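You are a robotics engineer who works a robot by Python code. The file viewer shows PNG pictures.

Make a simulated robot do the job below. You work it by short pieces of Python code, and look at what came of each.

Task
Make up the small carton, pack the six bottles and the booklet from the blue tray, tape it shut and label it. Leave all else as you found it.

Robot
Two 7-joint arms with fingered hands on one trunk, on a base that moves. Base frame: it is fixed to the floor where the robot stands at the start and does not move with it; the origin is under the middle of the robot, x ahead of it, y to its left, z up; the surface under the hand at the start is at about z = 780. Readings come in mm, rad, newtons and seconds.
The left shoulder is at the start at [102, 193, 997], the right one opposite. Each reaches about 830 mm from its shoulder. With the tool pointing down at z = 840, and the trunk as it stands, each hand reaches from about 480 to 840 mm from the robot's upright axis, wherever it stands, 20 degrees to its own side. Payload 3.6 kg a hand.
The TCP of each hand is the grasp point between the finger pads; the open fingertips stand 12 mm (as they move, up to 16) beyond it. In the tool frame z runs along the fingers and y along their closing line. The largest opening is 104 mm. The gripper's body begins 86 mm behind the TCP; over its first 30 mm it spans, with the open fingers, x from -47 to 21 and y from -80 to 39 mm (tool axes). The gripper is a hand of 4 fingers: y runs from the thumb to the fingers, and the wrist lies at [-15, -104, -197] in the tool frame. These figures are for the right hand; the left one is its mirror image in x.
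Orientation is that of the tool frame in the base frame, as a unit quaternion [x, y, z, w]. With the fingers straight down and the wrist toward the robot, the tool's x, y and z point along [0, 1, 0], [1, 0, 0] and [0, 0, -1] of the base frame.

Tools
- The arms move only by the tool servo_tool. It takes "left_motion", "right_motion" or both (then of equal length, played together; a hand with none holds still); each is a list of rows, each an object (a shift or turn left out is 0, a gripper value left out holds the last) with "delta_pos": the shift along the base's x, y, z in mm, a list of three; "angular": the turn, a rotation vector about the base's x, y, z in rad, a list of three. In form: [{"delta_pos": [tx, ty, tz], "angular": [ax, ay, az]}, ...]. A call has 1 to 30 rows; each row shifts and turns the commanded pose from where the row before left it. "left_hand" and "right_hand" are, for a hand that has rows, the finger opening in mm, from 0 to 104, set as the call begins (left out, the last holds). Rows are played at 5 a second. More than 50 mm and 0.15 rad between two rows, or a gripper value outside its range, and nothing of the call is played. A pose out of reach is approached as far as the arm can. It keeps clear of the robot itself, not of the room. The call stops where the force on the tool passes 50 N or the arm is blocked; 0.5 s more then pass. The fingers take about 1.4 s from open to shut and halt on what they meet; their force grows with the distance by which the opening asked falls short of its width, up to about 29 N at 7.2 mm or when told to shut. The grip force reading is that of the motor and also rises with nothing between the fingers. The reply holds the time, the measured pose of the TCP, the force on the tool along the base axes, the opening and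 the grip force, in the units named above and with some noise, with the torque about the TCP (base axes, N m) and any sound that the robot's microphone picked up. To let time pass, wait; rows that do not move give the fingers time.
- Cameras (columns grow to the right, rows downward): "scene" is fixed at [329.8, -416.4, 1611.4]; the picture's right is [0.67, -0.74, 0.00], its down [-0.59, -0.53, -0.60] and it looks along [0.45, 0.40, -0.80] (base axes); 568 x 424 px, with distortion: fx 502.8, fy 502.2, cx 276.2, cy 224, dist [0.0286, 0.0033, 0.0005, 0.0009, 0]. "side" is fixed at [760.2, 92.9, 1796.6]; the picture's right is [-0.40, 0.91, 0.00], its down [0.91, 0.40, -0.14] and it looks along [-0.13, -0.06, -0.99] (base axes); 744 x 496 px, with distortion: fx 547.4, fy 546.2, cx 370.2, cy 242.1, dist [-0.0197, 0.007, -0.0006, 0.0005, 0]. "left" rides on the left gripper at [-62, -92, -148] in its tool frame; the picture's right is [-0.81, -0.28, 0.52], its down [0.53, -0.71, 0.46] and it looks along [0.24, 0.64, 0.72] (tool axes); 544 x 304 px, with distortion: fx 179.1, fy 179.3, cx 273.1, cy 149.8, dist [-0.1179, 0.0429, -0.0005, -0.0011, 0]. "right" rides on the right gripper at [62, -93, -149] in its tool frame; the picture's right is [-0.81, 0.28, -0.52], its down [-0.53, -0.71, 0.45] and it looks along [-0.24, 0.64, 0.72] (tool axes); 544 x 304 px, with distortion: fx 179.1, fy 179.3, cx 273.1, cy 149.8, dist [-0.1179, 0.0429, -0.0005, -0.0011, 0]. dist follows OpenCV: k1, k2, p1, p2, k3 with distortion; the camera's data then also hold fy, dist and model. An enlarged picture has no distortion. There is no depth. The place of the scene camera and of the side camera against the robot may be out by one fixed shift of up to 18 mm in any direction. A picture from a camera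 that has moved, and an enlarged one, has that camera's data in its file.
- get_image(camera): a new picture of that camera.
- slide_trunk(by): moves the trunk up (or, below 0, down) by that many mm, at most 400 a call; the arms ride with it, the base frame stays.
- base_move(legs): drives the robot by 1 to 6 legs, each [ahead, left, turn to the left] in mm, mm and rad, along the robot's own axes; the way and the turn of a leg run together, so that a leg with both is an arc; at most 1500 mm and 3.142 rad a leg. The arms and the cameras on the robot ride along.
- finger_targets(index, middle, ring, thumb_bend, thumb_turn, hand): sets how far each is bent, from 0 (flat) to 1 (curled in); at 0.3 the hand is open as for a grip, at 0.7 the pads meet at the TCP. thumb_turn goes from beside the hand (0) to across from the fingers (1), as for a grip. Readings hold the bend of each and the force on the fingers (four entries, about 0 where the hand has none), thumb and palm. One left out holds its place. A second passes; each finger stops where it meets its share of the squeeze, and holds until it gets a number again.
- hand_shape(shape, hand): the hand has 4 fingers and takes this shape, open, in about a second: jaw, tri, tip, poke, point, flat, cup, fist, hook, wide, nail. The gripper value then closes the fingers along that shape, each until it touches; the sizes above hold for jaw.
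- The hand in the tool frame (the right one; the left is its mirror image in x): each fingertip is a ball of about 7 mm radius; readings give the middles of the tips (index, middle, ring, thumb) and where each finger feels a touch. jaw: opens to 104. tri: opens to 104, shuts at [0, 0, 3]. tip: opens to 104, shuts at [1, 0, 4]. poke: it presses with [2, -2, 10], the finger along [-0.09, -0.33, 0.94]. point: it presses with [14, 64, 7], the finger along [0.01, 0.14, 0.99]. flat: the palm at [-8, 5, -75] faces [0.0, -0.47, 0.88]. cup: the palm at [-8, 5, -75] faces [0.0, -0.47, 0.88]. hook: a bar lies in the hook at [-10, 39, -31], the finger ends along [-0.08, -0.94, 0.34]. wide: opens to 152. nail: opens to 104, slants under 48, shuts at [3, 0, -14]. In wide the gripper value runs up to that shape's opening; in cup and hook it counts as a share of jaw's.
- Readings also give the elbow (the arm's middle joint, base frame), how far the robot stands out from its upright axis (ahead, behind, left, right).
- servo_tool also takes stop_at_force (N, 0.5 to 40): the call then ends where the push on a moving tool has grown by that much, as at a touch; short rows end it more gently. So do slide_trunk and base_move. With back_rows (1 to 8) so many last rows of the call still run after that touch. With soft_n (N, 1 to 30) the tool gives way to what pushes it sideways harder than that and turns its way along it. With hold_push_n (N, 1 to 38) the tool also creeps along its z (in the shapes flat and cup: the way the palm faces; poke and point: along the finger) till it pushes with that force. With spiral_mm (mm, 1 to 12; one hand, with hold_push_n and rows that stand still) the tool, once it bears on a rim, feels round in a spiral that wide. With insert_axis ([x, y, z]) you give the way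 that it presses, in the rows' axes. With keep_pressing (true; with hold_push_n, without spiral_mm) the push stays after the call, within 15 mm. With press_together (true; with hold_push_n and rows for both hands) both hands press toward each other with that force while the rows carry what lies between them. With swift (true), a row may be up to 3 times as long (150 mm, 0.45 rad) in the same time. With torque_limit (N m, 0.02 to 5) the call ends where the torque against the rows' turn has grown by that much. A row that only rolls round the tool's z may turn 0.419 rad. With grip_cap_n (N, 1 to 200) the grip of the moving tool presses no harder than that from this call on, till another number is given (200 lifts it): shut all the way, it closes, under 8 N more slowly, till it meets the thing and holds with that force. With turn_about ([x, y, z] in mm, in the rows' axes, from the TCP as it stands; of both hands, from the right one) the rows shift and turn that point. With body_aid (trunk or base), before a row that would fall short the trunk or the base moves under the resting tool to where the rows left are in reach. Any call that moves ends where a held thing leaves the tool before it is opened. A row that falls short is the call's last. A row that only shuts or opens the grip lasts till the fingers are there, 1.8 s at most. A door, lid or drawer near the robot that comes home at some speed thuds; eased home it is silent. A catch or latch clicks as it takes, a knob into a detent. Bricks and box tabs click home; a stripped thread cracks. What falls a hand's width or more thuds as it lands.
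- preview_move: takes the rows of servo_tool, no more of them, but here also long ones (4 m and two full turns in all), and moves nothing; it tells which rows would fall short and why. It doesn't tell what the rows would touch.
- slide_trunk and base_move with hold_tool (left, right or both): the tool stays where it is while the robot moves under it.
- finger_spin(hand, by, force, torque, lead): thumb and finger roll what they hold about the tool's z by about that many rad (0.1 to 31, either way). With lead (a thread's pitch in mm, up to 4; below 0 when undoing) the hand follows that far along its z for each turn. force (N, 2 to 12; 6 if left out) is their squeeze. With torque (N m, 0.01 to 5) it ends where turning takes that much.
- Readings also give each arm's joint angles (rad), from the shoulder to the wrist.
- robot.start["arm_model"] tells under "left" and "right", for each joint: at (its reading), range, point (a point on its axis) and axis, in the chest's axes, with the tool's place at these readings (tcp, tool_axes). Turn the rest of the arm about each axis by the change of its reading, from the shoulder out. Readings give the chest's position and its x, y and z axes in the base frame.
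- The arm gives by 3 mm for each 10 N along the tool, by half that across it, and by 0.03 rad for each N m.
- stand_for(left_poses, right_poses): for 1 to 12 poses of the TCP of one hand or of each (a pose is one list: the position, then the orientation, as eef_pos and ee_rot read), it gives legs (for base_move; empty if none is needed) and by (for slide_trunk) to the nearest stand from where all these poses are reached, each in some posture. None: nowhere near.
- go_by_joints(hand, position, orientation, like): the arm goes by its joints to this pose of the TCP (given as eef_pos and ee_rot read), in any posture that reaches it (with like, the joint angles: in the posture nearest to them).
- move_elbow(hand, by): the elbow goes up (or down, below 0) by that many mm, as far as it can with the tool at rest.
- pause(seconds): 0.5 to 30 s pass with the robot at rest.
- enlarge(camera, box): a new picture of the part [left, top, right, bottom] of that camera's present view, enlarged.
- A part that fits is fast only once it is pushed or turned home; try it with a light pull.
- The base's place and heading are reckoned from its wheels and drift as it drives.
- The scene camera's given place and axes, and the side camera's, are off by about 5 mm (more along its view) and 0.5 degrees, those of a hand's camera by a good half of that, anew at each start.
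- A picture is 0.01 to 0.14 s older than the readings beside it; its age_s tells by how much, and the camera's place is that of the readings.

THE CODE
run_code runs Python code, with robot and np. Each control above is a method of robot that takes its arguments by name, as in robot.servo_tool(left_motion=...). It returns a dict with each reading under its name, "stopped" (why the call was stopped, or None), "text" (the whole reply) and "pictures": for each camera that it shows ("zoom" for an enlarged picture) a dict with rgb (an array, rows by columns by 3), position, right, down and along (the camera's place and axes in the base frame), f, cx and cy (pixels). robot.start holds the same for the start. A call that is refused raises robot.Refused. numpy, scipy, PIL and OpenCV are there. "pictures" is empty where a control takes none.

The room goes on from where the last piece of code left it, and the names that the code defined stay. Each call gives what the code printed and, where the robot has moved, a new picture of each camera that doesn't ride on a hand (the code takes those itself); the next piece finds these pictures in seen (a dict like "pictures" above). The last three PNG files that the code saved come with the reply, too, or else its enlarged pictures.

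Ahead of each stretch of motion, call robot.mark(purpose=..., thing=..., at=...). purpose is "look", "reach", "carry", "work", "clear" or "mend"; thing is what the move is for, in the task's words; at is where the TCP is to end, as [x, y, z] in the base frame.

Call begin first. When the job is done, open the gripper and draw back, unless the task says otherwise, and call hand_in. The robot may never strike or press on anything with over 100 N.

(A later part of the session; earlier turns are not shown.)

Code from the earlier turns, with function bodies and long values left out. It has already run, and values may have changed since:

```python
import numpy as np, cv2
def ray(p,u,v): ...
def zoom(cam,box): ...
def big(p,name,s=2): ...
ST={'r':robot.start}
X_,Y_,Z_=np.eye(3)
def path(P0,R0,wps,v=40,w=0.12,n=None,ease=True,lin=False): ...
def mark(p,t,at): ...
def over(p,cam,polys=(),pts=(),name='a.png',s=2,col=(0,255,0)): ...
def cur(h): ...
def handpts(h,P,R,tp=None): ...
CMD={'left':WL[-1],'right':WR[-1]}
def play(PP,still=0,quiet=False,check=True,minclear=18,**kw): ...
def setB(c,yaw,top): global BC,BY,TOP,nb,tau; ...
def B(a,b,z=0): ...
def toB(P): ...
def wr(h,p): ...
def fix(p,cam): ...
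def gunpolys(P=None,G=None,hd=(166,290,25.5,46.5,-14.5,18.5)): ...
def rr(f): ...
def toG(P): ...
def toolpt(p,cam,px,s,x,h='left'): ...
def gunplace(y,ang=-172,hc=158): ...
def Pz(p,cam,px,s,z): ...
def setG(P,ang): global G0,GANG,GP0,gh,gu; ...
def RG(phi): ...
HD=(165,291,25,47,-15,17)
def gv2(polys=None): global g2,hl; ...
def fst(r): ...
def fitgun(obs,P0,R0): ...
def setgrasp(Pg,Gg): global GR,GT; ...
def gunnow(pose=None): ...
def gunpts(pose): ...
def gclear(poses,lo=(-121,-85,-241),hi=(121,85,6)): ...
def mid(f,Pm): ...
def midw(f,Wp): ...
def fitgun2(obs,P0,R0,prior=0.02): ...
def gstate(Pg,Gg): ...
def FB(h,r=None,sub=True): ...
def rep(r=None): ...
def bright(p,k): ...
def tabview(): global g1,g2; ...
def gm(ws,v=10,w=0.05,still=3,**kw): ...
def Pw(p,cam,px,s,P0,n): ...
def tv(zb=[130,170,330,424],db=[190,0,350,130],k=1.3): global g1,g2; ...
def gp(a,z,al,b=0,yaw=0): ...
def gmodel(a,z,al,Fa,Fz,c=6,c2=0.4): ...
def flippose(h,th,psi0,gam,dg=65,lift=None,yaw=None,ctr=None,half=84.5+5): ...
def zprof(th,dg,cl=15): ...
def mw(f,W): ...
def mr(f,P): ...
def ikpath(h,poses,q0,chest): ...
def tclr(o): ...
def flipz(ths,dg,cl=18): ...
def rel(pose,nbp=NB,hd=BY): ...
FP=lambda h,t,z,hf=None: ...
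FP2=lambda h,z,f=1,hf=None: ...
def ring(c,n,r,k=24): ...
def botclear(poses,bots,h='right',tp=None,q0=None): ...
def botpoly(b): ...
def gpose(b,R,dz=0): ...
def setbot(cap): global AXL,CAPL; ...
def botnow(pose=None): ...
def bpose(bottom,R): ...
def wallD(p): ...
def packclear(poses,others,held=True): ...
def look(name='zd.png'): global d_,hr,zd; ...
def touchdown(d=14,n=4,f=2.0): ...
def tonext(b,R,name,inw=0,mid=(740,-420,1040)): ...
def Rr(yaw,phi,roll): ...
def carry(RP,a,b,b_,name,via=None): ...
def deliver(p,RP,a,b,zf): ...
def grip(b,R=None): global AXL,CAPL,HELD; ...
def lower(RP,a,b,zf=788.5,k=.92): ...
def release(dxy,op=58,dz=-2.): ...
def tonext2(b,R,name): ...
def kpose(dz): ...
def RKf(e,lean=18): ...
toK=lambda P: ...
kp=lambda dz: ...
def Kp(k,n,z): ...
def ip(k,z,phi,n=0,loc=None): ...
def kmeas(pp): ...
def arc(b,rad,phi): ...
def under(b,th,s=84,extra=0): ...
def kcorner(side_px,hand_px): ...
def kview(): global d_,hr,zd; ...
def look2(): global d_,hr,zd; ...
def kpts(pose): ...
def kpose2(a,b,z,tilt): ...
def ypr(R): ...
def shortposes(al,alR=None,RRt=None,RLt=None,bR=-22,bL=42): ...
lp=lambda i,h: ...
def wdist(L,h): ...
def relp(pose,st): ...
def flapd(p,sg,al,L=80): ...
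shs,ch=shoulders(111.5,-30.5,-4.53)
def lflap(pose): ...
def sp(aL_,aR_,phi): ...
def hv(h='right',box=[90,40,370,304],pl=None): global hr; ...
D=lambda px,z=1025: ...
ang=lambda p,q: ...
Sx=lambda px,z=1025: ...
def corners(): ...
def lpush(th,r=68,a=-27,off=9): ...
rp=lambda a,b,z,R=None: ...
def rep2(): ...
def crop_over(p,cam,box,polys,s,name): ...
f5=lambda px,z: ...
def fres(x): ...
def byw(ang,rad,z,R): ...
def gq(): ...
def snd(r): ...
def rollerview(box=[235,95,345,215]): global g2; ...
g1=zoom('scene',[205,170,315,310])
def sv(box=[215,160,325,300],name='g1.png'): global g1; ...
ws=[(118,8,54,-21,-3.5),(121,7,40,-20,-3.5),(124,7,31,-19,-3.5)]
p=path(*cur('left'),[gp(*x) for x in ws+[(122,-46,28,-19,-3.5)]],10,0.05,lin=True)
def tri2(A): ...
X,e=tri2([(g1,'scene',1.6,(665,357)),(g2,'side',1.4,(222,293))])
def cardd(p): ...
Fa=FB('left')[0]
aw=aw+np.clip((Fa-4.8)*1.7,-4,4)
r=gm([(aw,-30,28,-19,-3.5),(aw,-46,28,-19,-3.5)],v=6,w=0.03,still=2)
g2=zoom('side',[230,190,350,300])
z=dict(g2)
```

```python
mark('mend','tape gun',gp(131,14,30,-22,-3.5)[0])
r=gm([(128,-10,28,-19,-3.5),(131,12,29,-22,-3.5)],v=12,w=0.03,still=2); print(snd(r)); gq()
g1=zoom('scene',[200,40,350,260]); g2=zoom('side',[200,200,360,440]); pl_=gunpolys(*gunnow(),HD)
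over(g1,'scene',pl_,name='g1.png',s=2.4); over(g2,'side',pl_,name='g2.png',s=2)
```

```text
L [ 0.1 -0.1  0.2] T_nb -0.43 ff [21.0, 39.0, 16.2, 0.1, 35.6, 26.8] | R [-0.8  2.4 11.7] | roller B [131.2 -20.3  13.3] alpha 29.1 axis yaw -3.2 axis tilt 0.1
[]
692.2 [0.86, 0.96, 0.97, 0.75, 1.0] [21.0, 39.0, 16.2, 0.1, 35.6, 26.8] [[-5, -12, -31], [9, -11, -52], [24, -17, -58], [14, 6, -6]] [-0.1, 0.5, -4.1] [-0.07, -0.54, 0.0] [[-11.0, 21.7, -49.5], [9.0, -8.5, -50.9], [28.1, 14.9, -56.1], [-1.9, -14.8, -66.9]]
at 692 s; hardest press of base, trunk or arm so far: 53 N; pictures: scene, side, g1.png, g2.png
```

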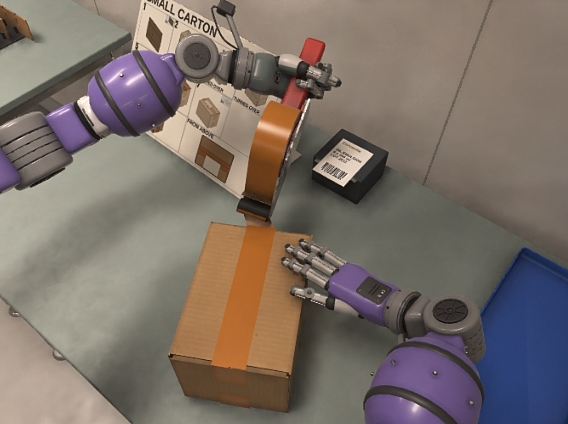

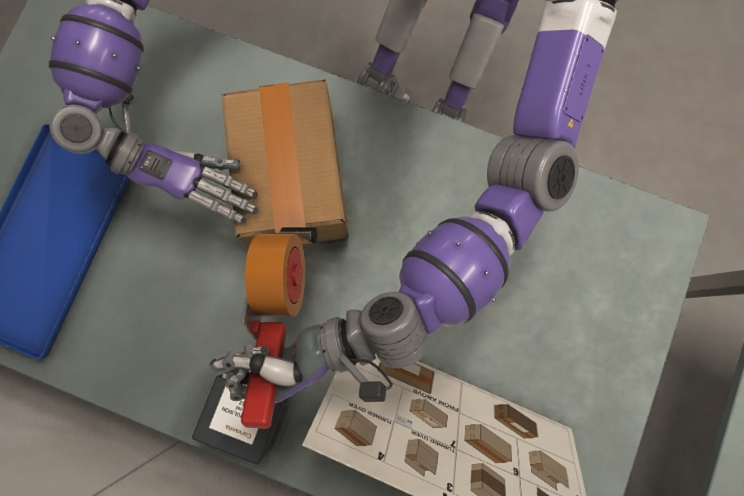

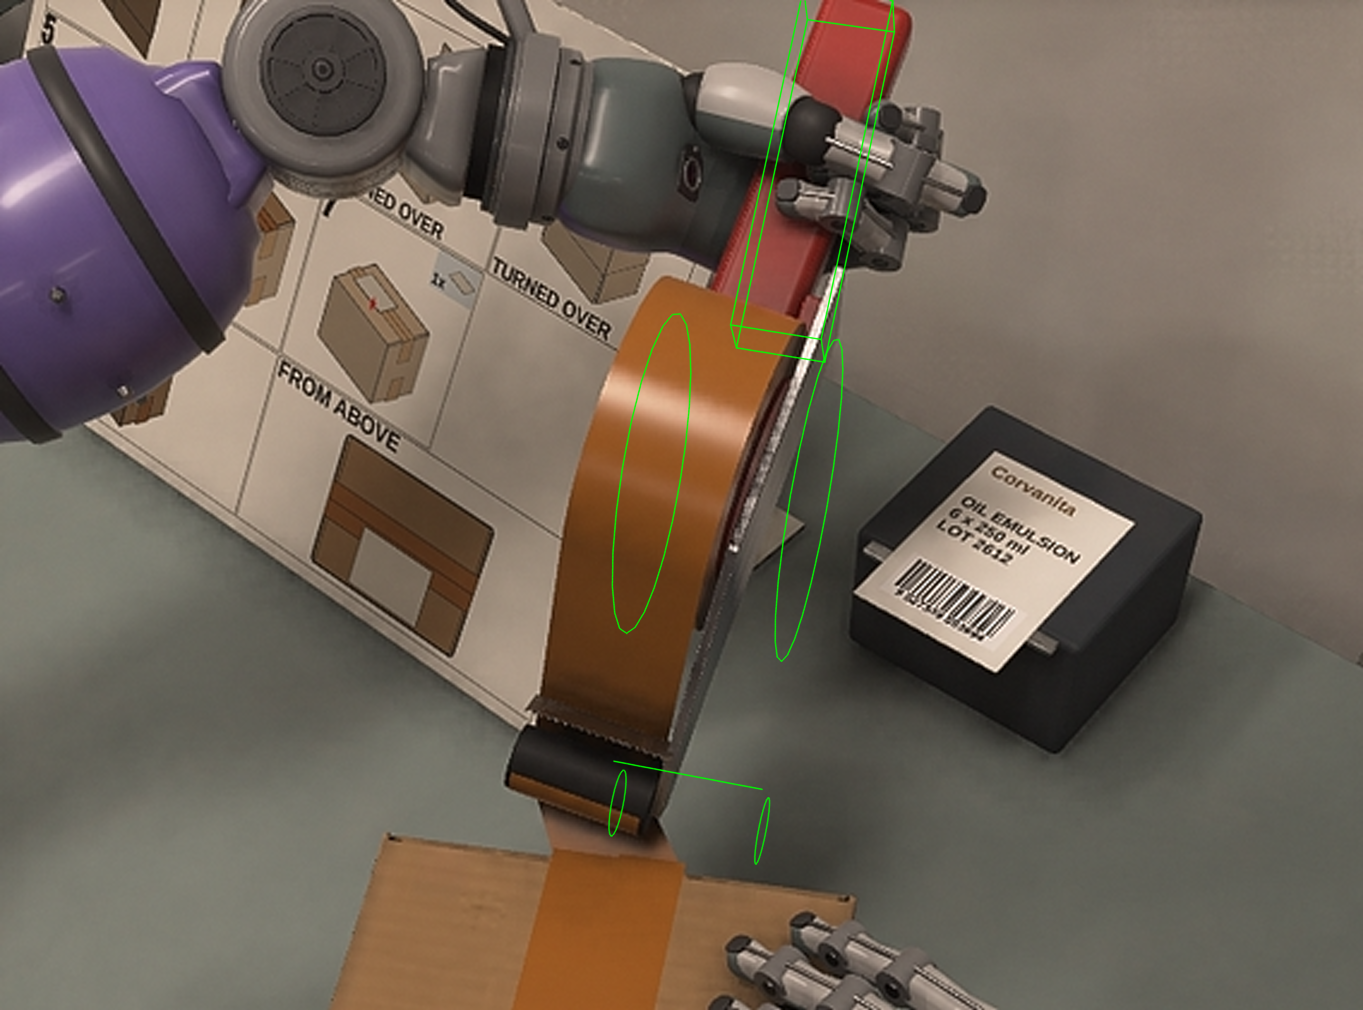

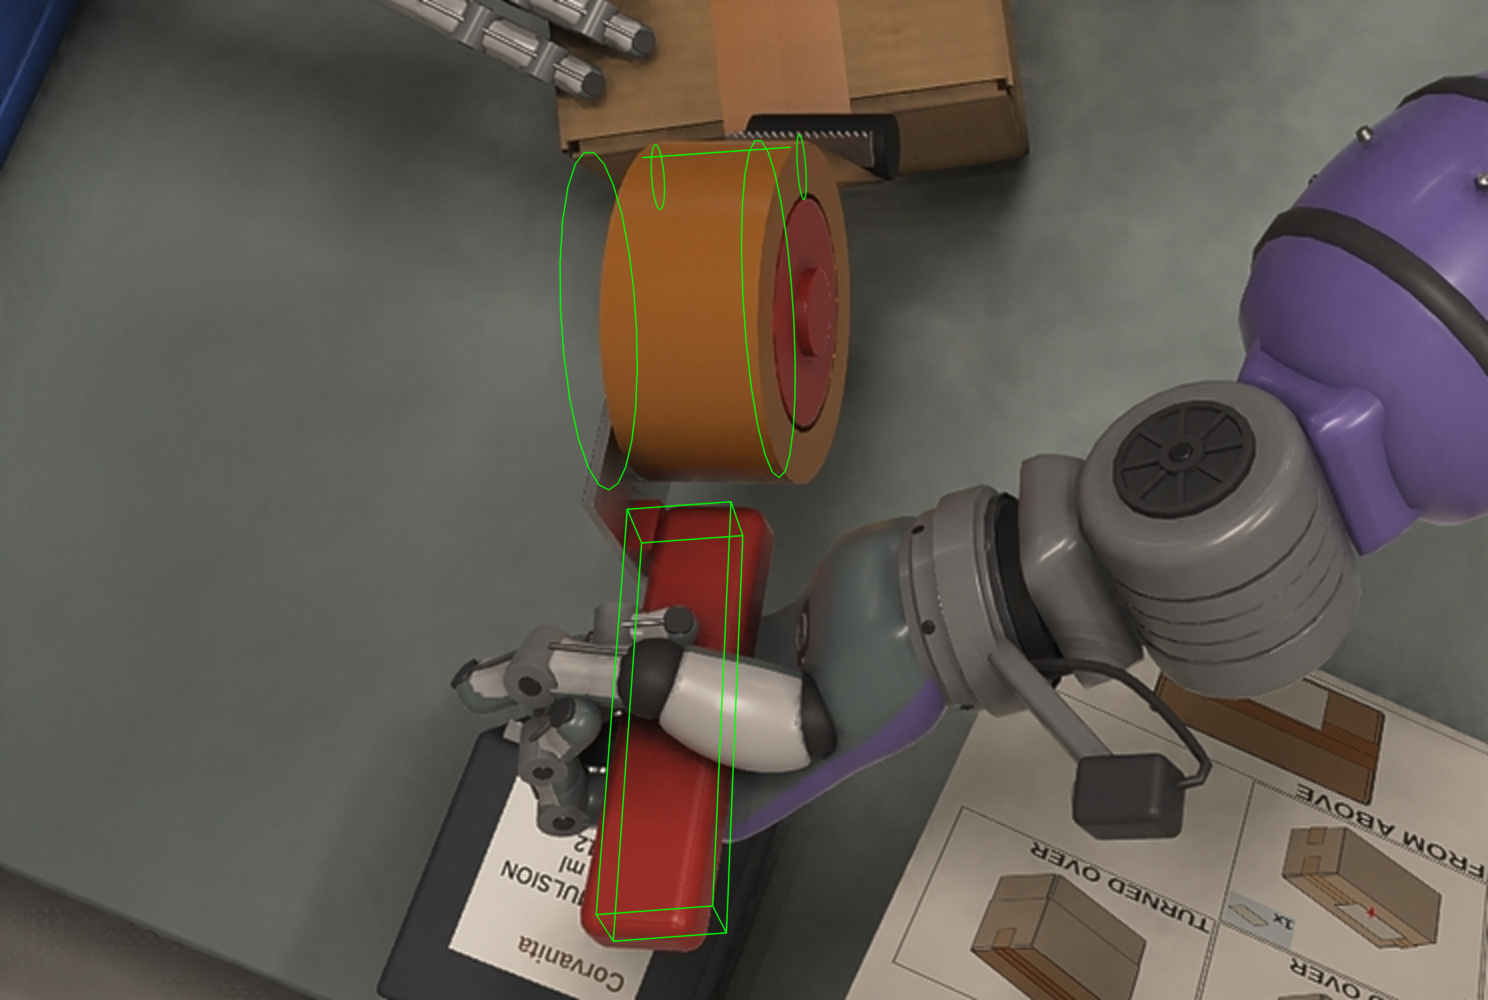

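```python
obs=[(g1,'scene',2.4,(521,757),(0,0,-26.5)),(g2,'side',2,(888,146),(0,0,-26.5)),(g1,'scene',2.4,(528,709),(10.6,25.6,-26.5)),(g1,'scene',2.4,(668,758),(10.6,25.6,26.5))]
obs+=[(g1,'scene',2.4,p_,'rollL') for p_ in [(660,279),(606,380),(572,490)]]+[(g1,'scene',2.4,p_,'rollR') for p_ in [(798,330),(745,445),(712,550)]]
obs+=[(g2,'side',2,p_,'rollL') for p_ in [(800,143),(765,230),(758,330),(775,450),(800,484),(850,300)]]+[(g2,'side',2,p_,'rollR') for p_ in [(648,146),(603,280),(612,420),(640,478)]]
obs+=[(g2,'side',2,(647,930),(291,36,1))]
Pg,Gg=fitgun2(obs,*gunnow()); gstate(Pg,Gg)
pl_=gunpolys(Pg,Gg,HD); over(g1,'scene',pl_,name='g1.png',s=1.8); over(g2,'side',pl_,name='g2.png',s=1.5)
X,e=tri2([(g1,'scene',2.4,(388,835)),(g2,'side',2,(1008,87))]); print('far left corner',toB(X).round(1),e)
X,e=tri2([(g1,'scene',2.4,(855,899)),(g2,'side',2,(563,153))]); print('far right corner',toB(X).round(1),e)
zd=zoom('side',[200,70,370,260]); over(zd,'side',[[B(-118,0,4.5),B(118,0,4.5)],[B(a,b,3) for a,b in[(-116.3,-84.5),(116.3,-84.5),(116.3,84.5),(-116.3,84.5),(-116.3,-84.5)]]],name='zd.png',s=1.6)
```

```text
res mm [-0.1  0.   0.3  0.8 -1.3  1.1  0.6  1.3  0.5  1.2  0.9  0.3  0.8  1.1  0.2  0.5  0.9  1.   1.1  0.3  0.5  1.9  1.4  0.1 -0.3  2.2]
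roller B [129.4  14.4  27.6] alpha 25.8 axis yaw -7.7 axis tilt -7.2
far left corner [110.8  85.5   3.3] [np.float64(0.4), np.float64(0.4)]
far right corner [114.4 -83.    1.8] [np.float64(0.1), np.float64(0.1)]
at 692 s; hardest press of base, trunk or arm so far: 53 N; pictures: g1.png, g2.png, zd.png
```

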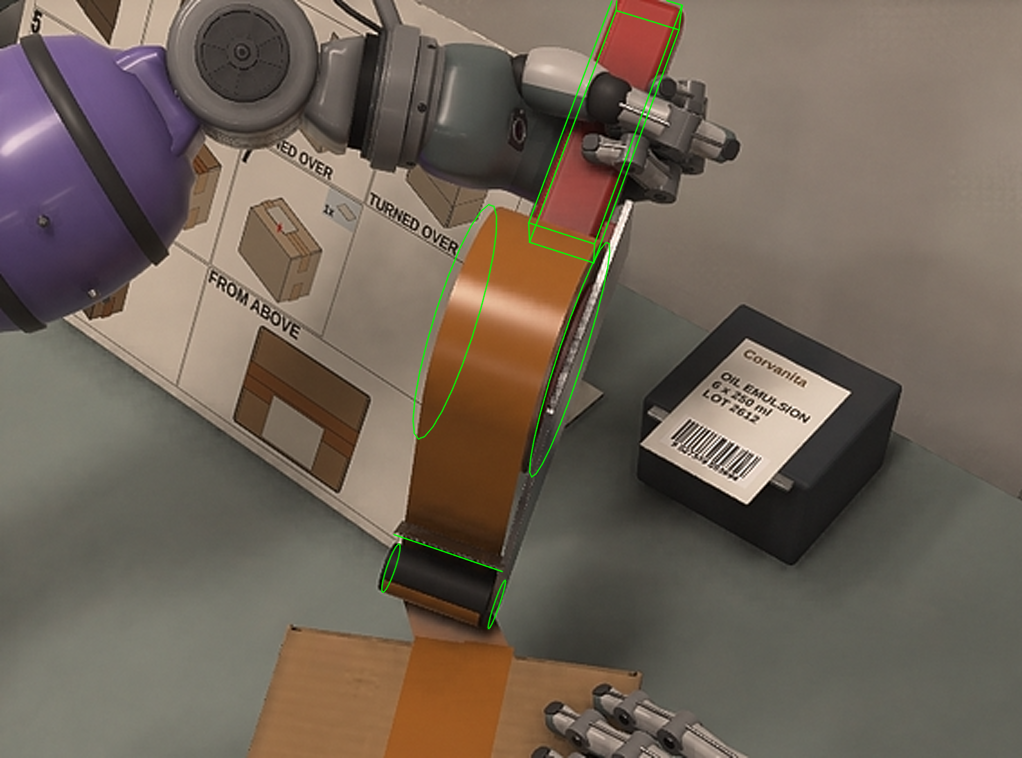

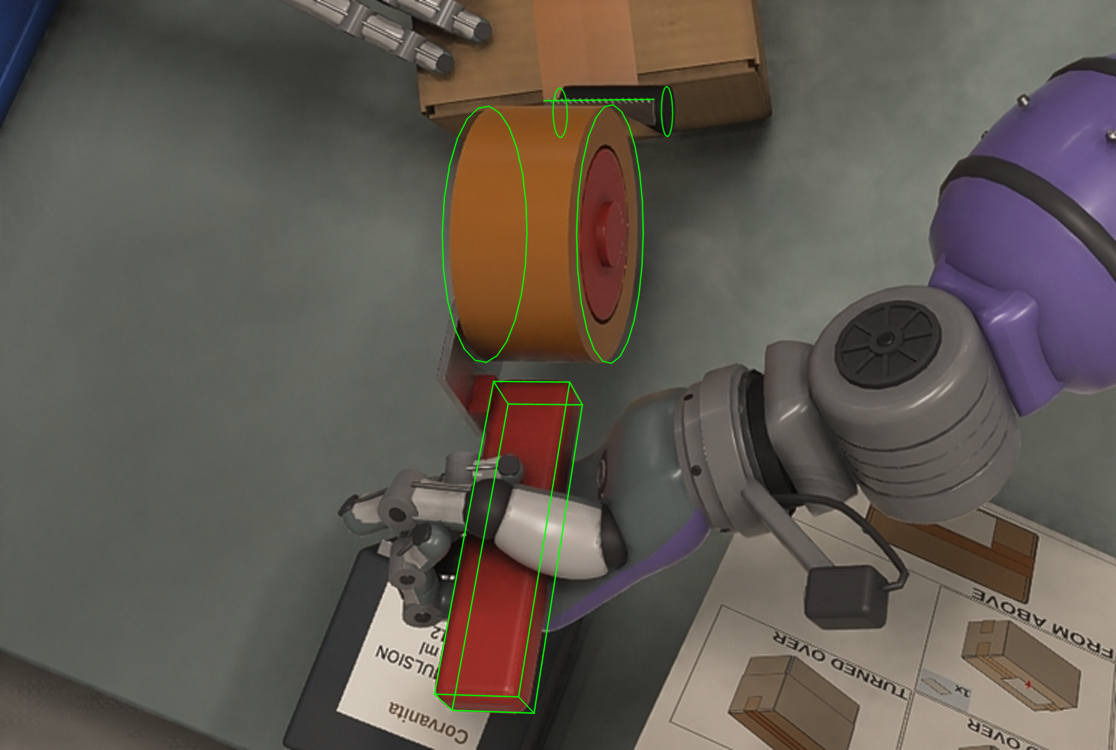

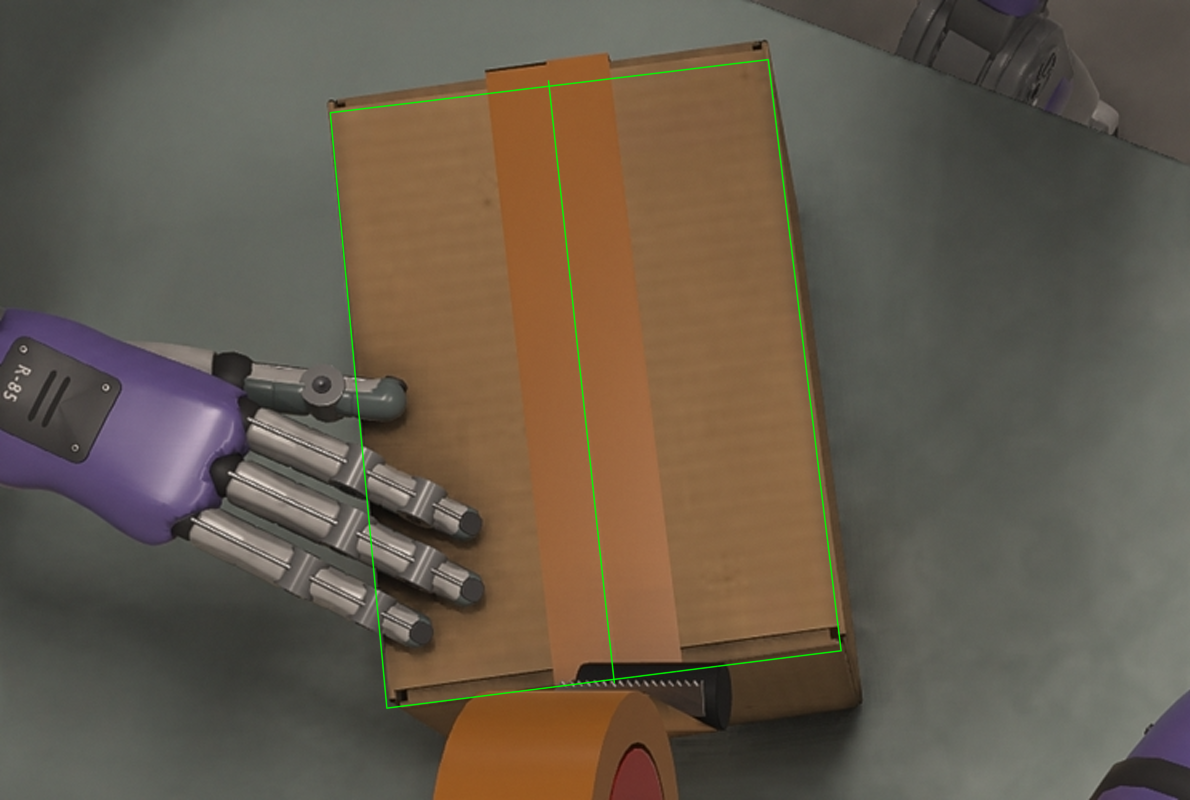

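```python
setgrasp(Pg,Gg); c=B(-4.3,0.8); setB(c[:2],BY+0.55,941); CMD.pop('left',None); rep()
for x in [(136,20,28),(136,-3,28),(124,-44,28),(120,-44,46),(150,-32,46)]:
    P,R=gp(*x); print(x,[round(cardd(q)-r_) for q,r_ in handpts('left',P,R,ST['r']['left_fingertips'])],round(cardd(gunnow((P,R))[0]+gunnow((P,R))[1].apply([285,36,-10]))-15),round(np.linalg.norm(wr('left',(P,R))-shs['left'])))
```

```text
roller in tool [ 232.9   -7.  -107.9] axes [[-0.98, 0.169, 0.109], [-0.106, -0.894, 0.436], [0.171, 0.415, 0.893]]
L [ 0.1 -0.1  0.2] T_nb -0.42 ff [21.0, 39.0, 16.2, 0.1, 35.6, 26.8] | R [-0.8  2.4 11.7] | roller B [133.8  12.4  27.6] alpha 25.9 axis yaw -8.3 axis tilt -7.2
(136, 20, 28) [121, 116, 127, 131, 154, 154, 120, 61, 132, 66] 73 532
(136, -3, 28) [109, 107, 117, 122, 141, 143, 109, 51, 120, 62] 55 535
(124, -44, 28) [105, 102, 113, 122, 130, 132, 98, 45, 113, 65] 43 532
(120, -44, 46) [181, 174, 180, 187, 211, 191, 162, 112, 192, 115] 132 481
(150, -32, 46) [159, 151, 158, 165, 195, 174, 144, 90, 170, 93] 114 503
at 692 s; hardest press of base, trunk or arm so far: 53 N; pictures: none, as the robot has not moved
```

```python
mark('mend','tape on the far wall',gp(137,-4,28)[0])
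r=gm([(137,14,28,0,0),(137,-4,28,0,0)],v=10,w=0.05,still=2); print(snd(r))
def farview():
    global g1,g2
    pl_=gunpolys(*gunnow(),HD)
    g1=zoom('scene',[215,160,325,270]); z=dict(g1); z['rgb']=np.clip(g1['rgb']*1.6,0,255); over(z,'scene',pl_[:2]+pl_[4:5]+[[B(-118,b,4.5),B(118,b,4.5)] for b in(-24,24)],name='g1.png',s=1.5)
    g2=zoom('side',[230,195,350,290]); z=dict(g2); z['rgb']=np.clip(g2['rgb']*1.7,0,255); over(z,'side',pl_[:2]+[[B(120,b,0),B(120,b,-161)] for b in(-24,24)]+[[B(120,24,z_),B(120,45,z_)] for z_ in(0,-25,-50,-75,-100)],name='g2.png',s=1.6)
farview()
```

```text
L [-0.1  0.1  0.1] T_nb -0.45 ff [20.4, 39.0, 16.5, 0.0, 35.2, 27.4] | R [-0.8  1.7 12.7] | roller B [135.9   0.2  -4.5] alpha 28.2 axis yaw -0.2 axis tilt -0.1
[]
at 694 s; hardest press of base, trunk or arm so far: 53 N; pictures: scene, side, g1.png, g2.png
```

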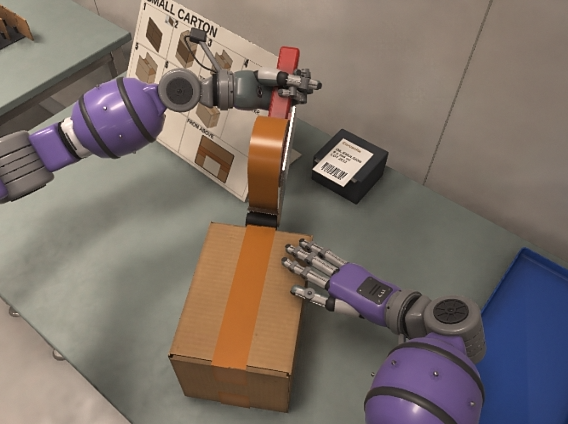

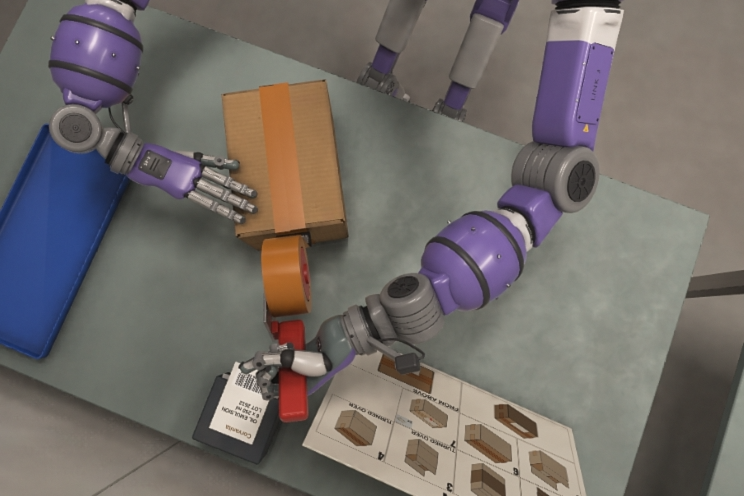

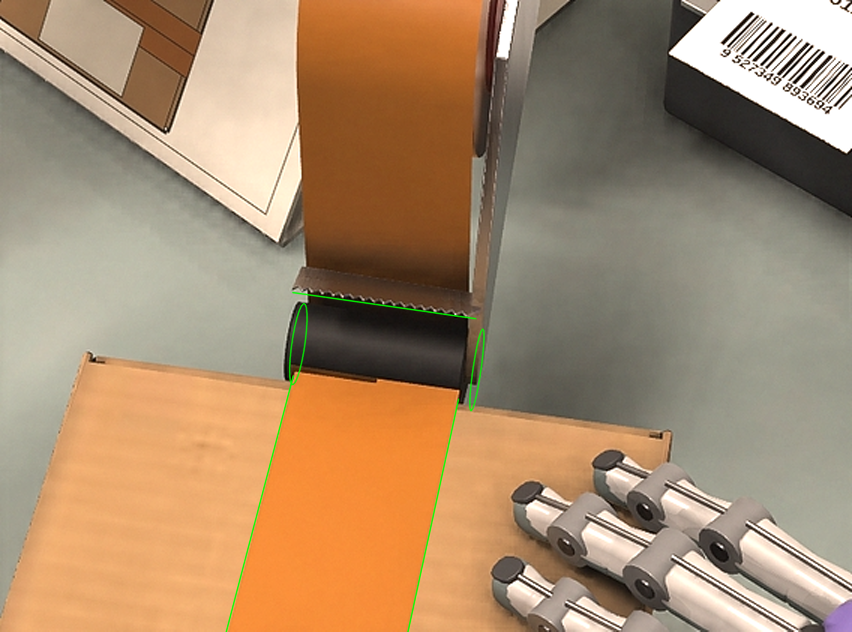

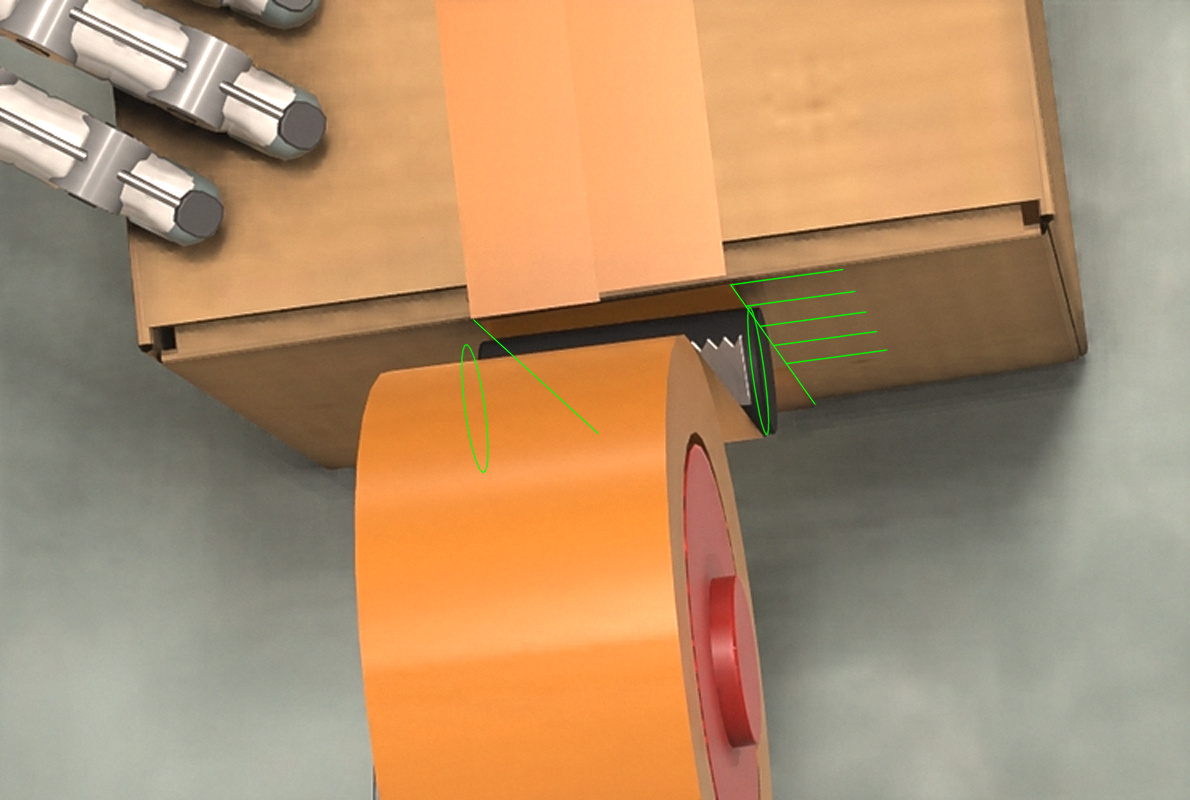

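```python
mark('work','tape on the far wall',gp(124,-42,28)[0])
r=gm([(131,-4,28,-1,0),(124.5,-1,28,-1,0)],v=3,w=0.03,still=2,stop_at_force=7); print(snd(r))
farview()
```

```text
STOPPED stopped in row 7 (left hand): the force on the tool changed by as much as was asked; the commanded pose now lies on the row's line, as far along as the tool got
L [ 1.8 -0.1  0.1] T_nb -0.59 ff [20.4, 38.1, 16.6, 0.0, 36.5, 28.8] | R [-0.4  0.7  6.3] | roller B [131.7  -0.4  -3.4] alpha 29.5 axis yaw -0.3 axis tilt -0.2
    heard rip
['heard: rip']
at 696 s; hardest press of base, trunk or arm so far: 53 N; pictures: scene, side, g1.png, g2.png
```

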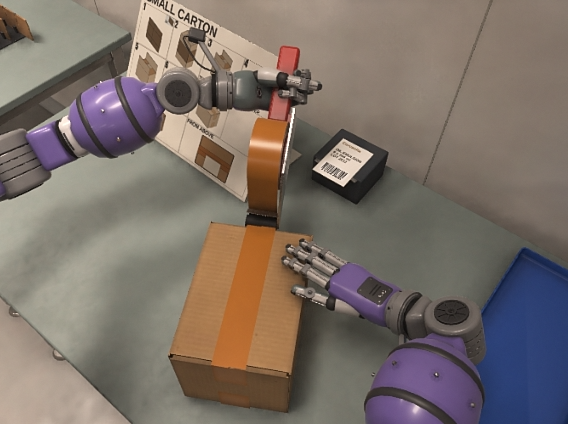

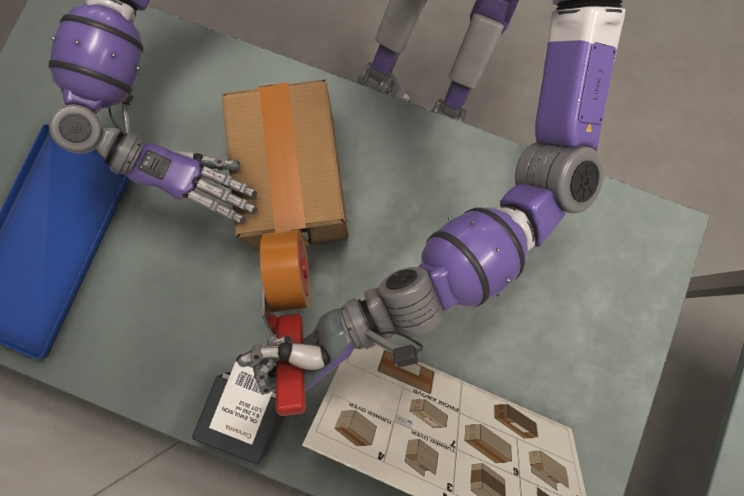

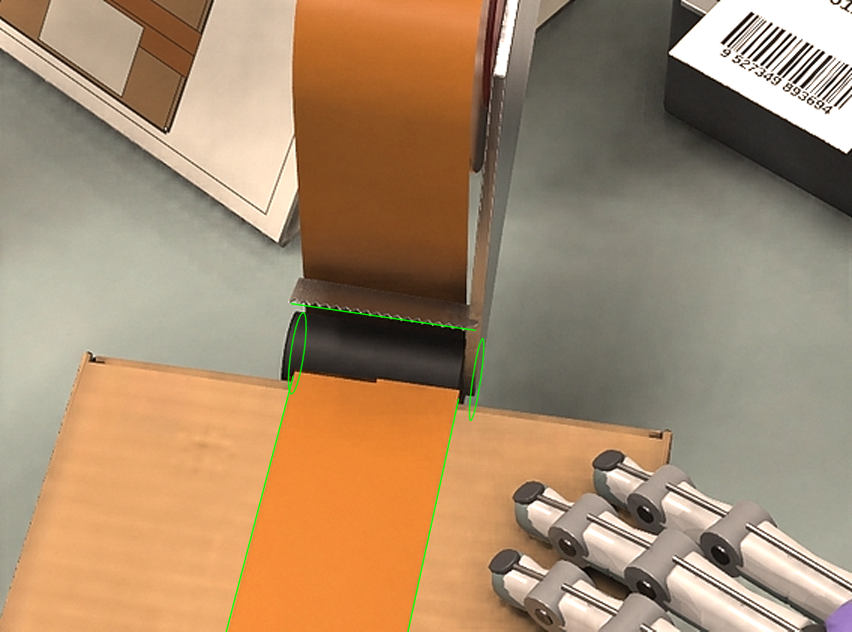

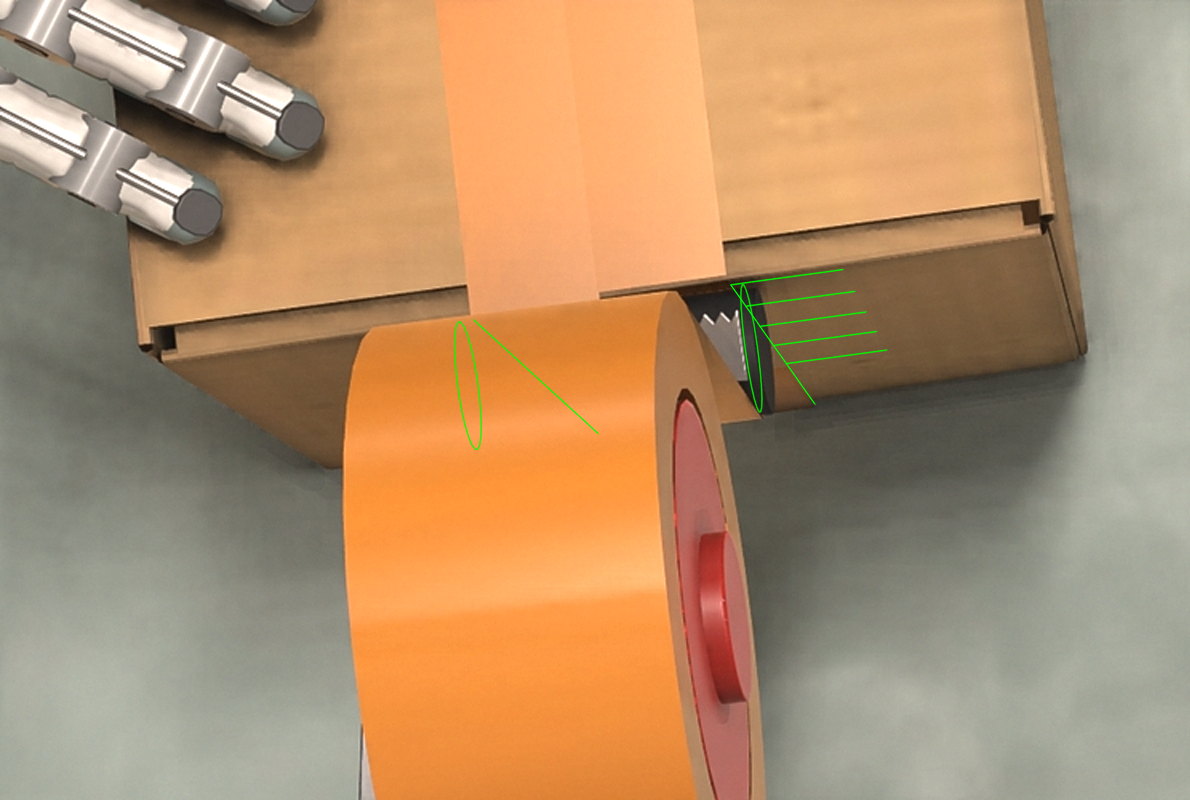

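```python
CMD.clear(); aw=128.0
for zt in (-12,-28,-45):
    r=gm([(aw,(toB(gunnow(cur('left'))[0])[2]-2),28.5,-1.5,0),(aw,zt,28.5,-1.5,0)],v=5,w=0.03,still=2); print(snd(r))
    F=FB('left')
    if abs(F[2])>5 or F[0]>10: print('halt'); break
    aw+=np.clip((F[0]-5)*1.2,-3,3); print('aw',aw)
farview()
```

```text
L [13.8  0.5 11. ] T_nb -0.63 ff [20.8, 40.8, 16.9, 0.0, 35.1, 25.5] | R [-0.7  0.5  4.3] | roller B [131.    3.   -7.2] alpha 28.2 axis yaw -0.3 axis tilt 0.0
[]
halt
at 698 s; hardest press of base, trunk or arm so far: 53 N; pictures: scene, side, g1.png, g2.png
```

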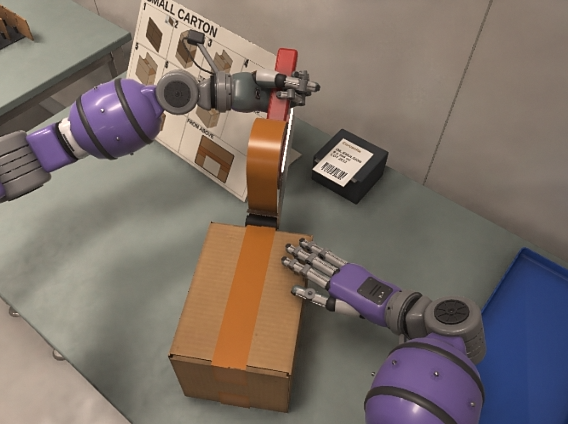

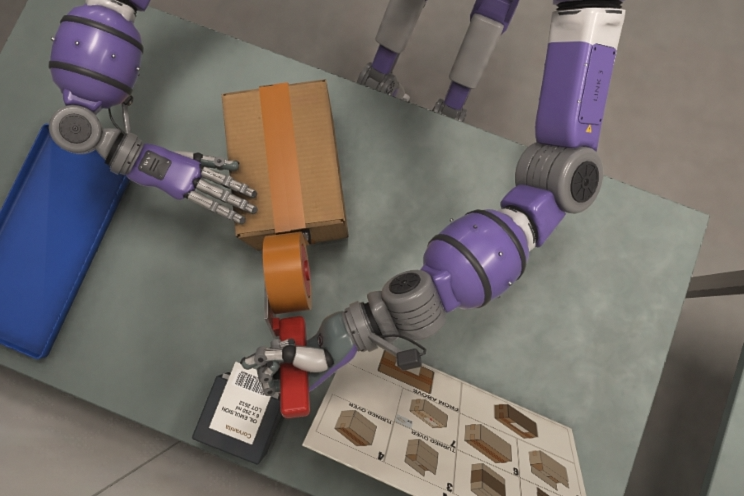

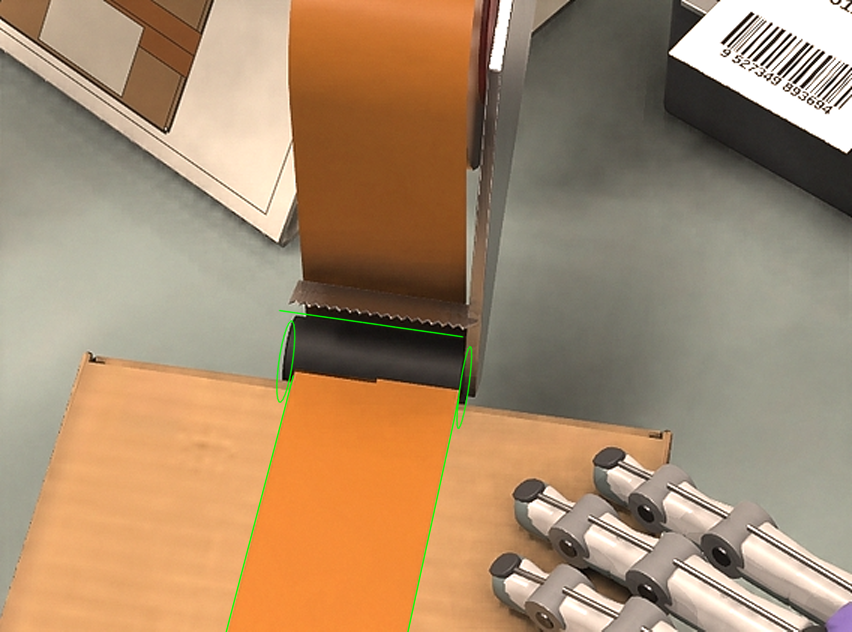

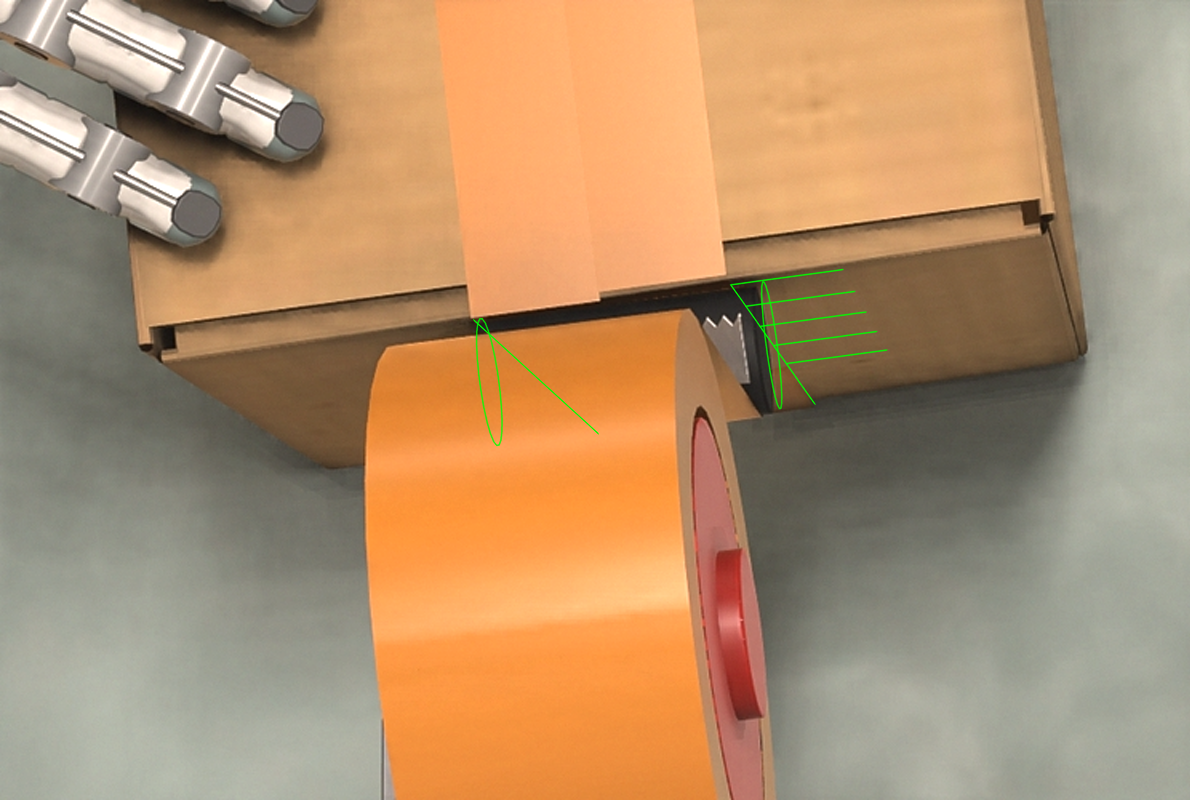

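```python
X,e=tri2([(g1,'scene',1.5,(293,348)),(g2,'side',1.6,(761,347))]); print('left end',toB(X).round(1),e)
X,e=tri2([(g1,'scene',1.5,(290,303)),(g2,'side',1.6,(741,314))]); print('blade left tip',toB(X).round(1),e)
X,e=tri2([(g1,'scene',1.5,(296,372)),(g2,'side',1.6,(724,274))]); print('tape left corner',toB(X).round(1),e)
X,e=tri2([(g1,'scene',1.5,(457,390)),(g2,'side',1.6,(472,317))]); print('tape right corner',toB(X).round(1),e)
X,e=tri2([(g1,'scene',1.5,(88,353)),(g2,'side',1.6,(1054,221))]); print('corner',toB(X).round(1),e)
print('short flap fold edge in side',[toB(Pz(g2,'side',p_,1.6,941+z_)).round(1) for p_ in[(900,255),(300,343)] for z_ in(0,)])
big(bright(zoom('side',[290,222,320,252]),2.2),'a.png',1.6)
big(bright(zoom('scene',[240,200,285,240]),2.0),'b.png',1.6)
hl=robot.get_image(camera='left')['pictures']['left']; big(bright(hl,1.4),'hl.png',2)
```

```text
left end [132.2  27.7  -2. ] [np.float64(0.4), np.float64(0.4)]
blade left tip [129.8  27.   22.3] [np.float64(0.4), np.float64(0.4)]
tape left corner [118.8  23.4   4.9] [np.float64(0.1), np.float64(0.1)]
tape right corner [120.4 -23.3   5.1] [np.float64(0.1), np.float64(0.1)]
corner [117.   84.7   2.4] [np.float64(0.4), np.float64(0.4)]
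short flap fold edge in side [array([118.8,  55.9,   0. ]), array([120. , -56.2,   0. ])]
at 698 s; hardest press of base, trunk or arm so far: 53 N; pictures: a.png, b.png, hl.png
```

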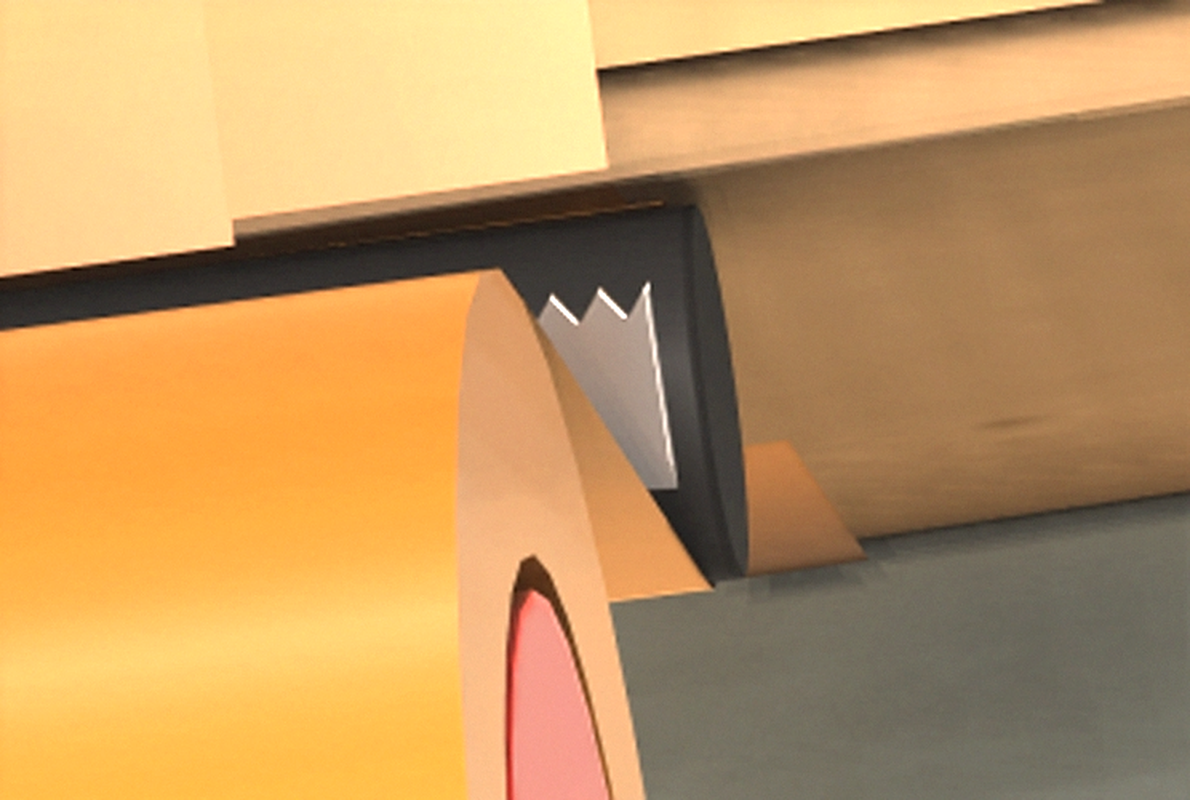

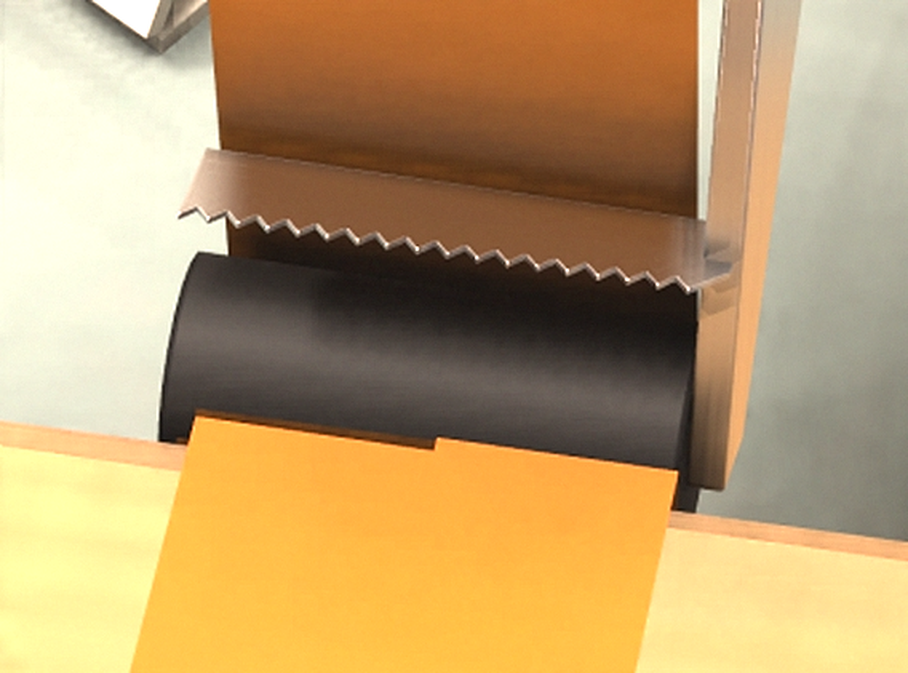

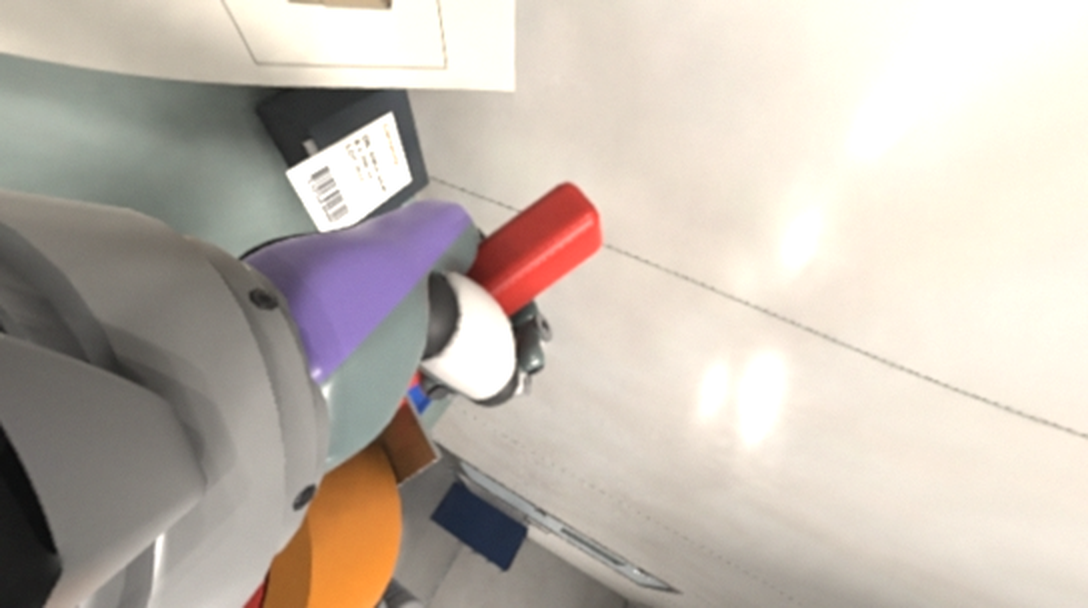

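```python
mark('mend','tape on the far wall',gp(128,-14,28)[0])
pl=path(*cur('left'),[gp(138,-6,28,-1.5),gp(138,-16,28,-1.5),gp(132,-15,28,-1.5)],v=5,w=0.03,lin=True)
Pr,Rr_=cur('right'); pr=path(Pr,Rr_,[(Pr-5*Z_,Rr_)],n=len(pl))
r=play({'left':pl,'right':pr},still=2,quiet=True); CMD['left']=pl[-1]; rep(); print(snd(r))
aw=132
for i in range(4):
    if FB('left')[0]>3.5: break
    aw-=2.5; r=gm([(aw,-15+(132-aw)*0.6,28,-1.5,0)],v=3,w=0.03,still=2); print(aw,snd(r))
```

```text
L [ 2.8 -0.   1.3] T_nb -0.67 ff [18.7, 37.5, 18.6, 0.0, 36.1, 28.7] | R [-1.3  0.1  7.8] | roller B [130.5  -2.6 -15.9] alpha 27.9 axis yaw 0.2 axis tilt 0.1
[]
L [ 3.9 -0.4  1.1] T_nb -0.85 ff [17.8, 36.7, 19.0, 0.1, 36.7, 29.3] | R [-1.1  0.2  8.7] | roller B [130.5  -3.6 -13.8] alpha 28.1 axis yaw 0.2 axis tilt -0.0
129.5 []
at 701 s; hardest press of base, trunk or arm so far: 53 N; pictures: scene, side
```

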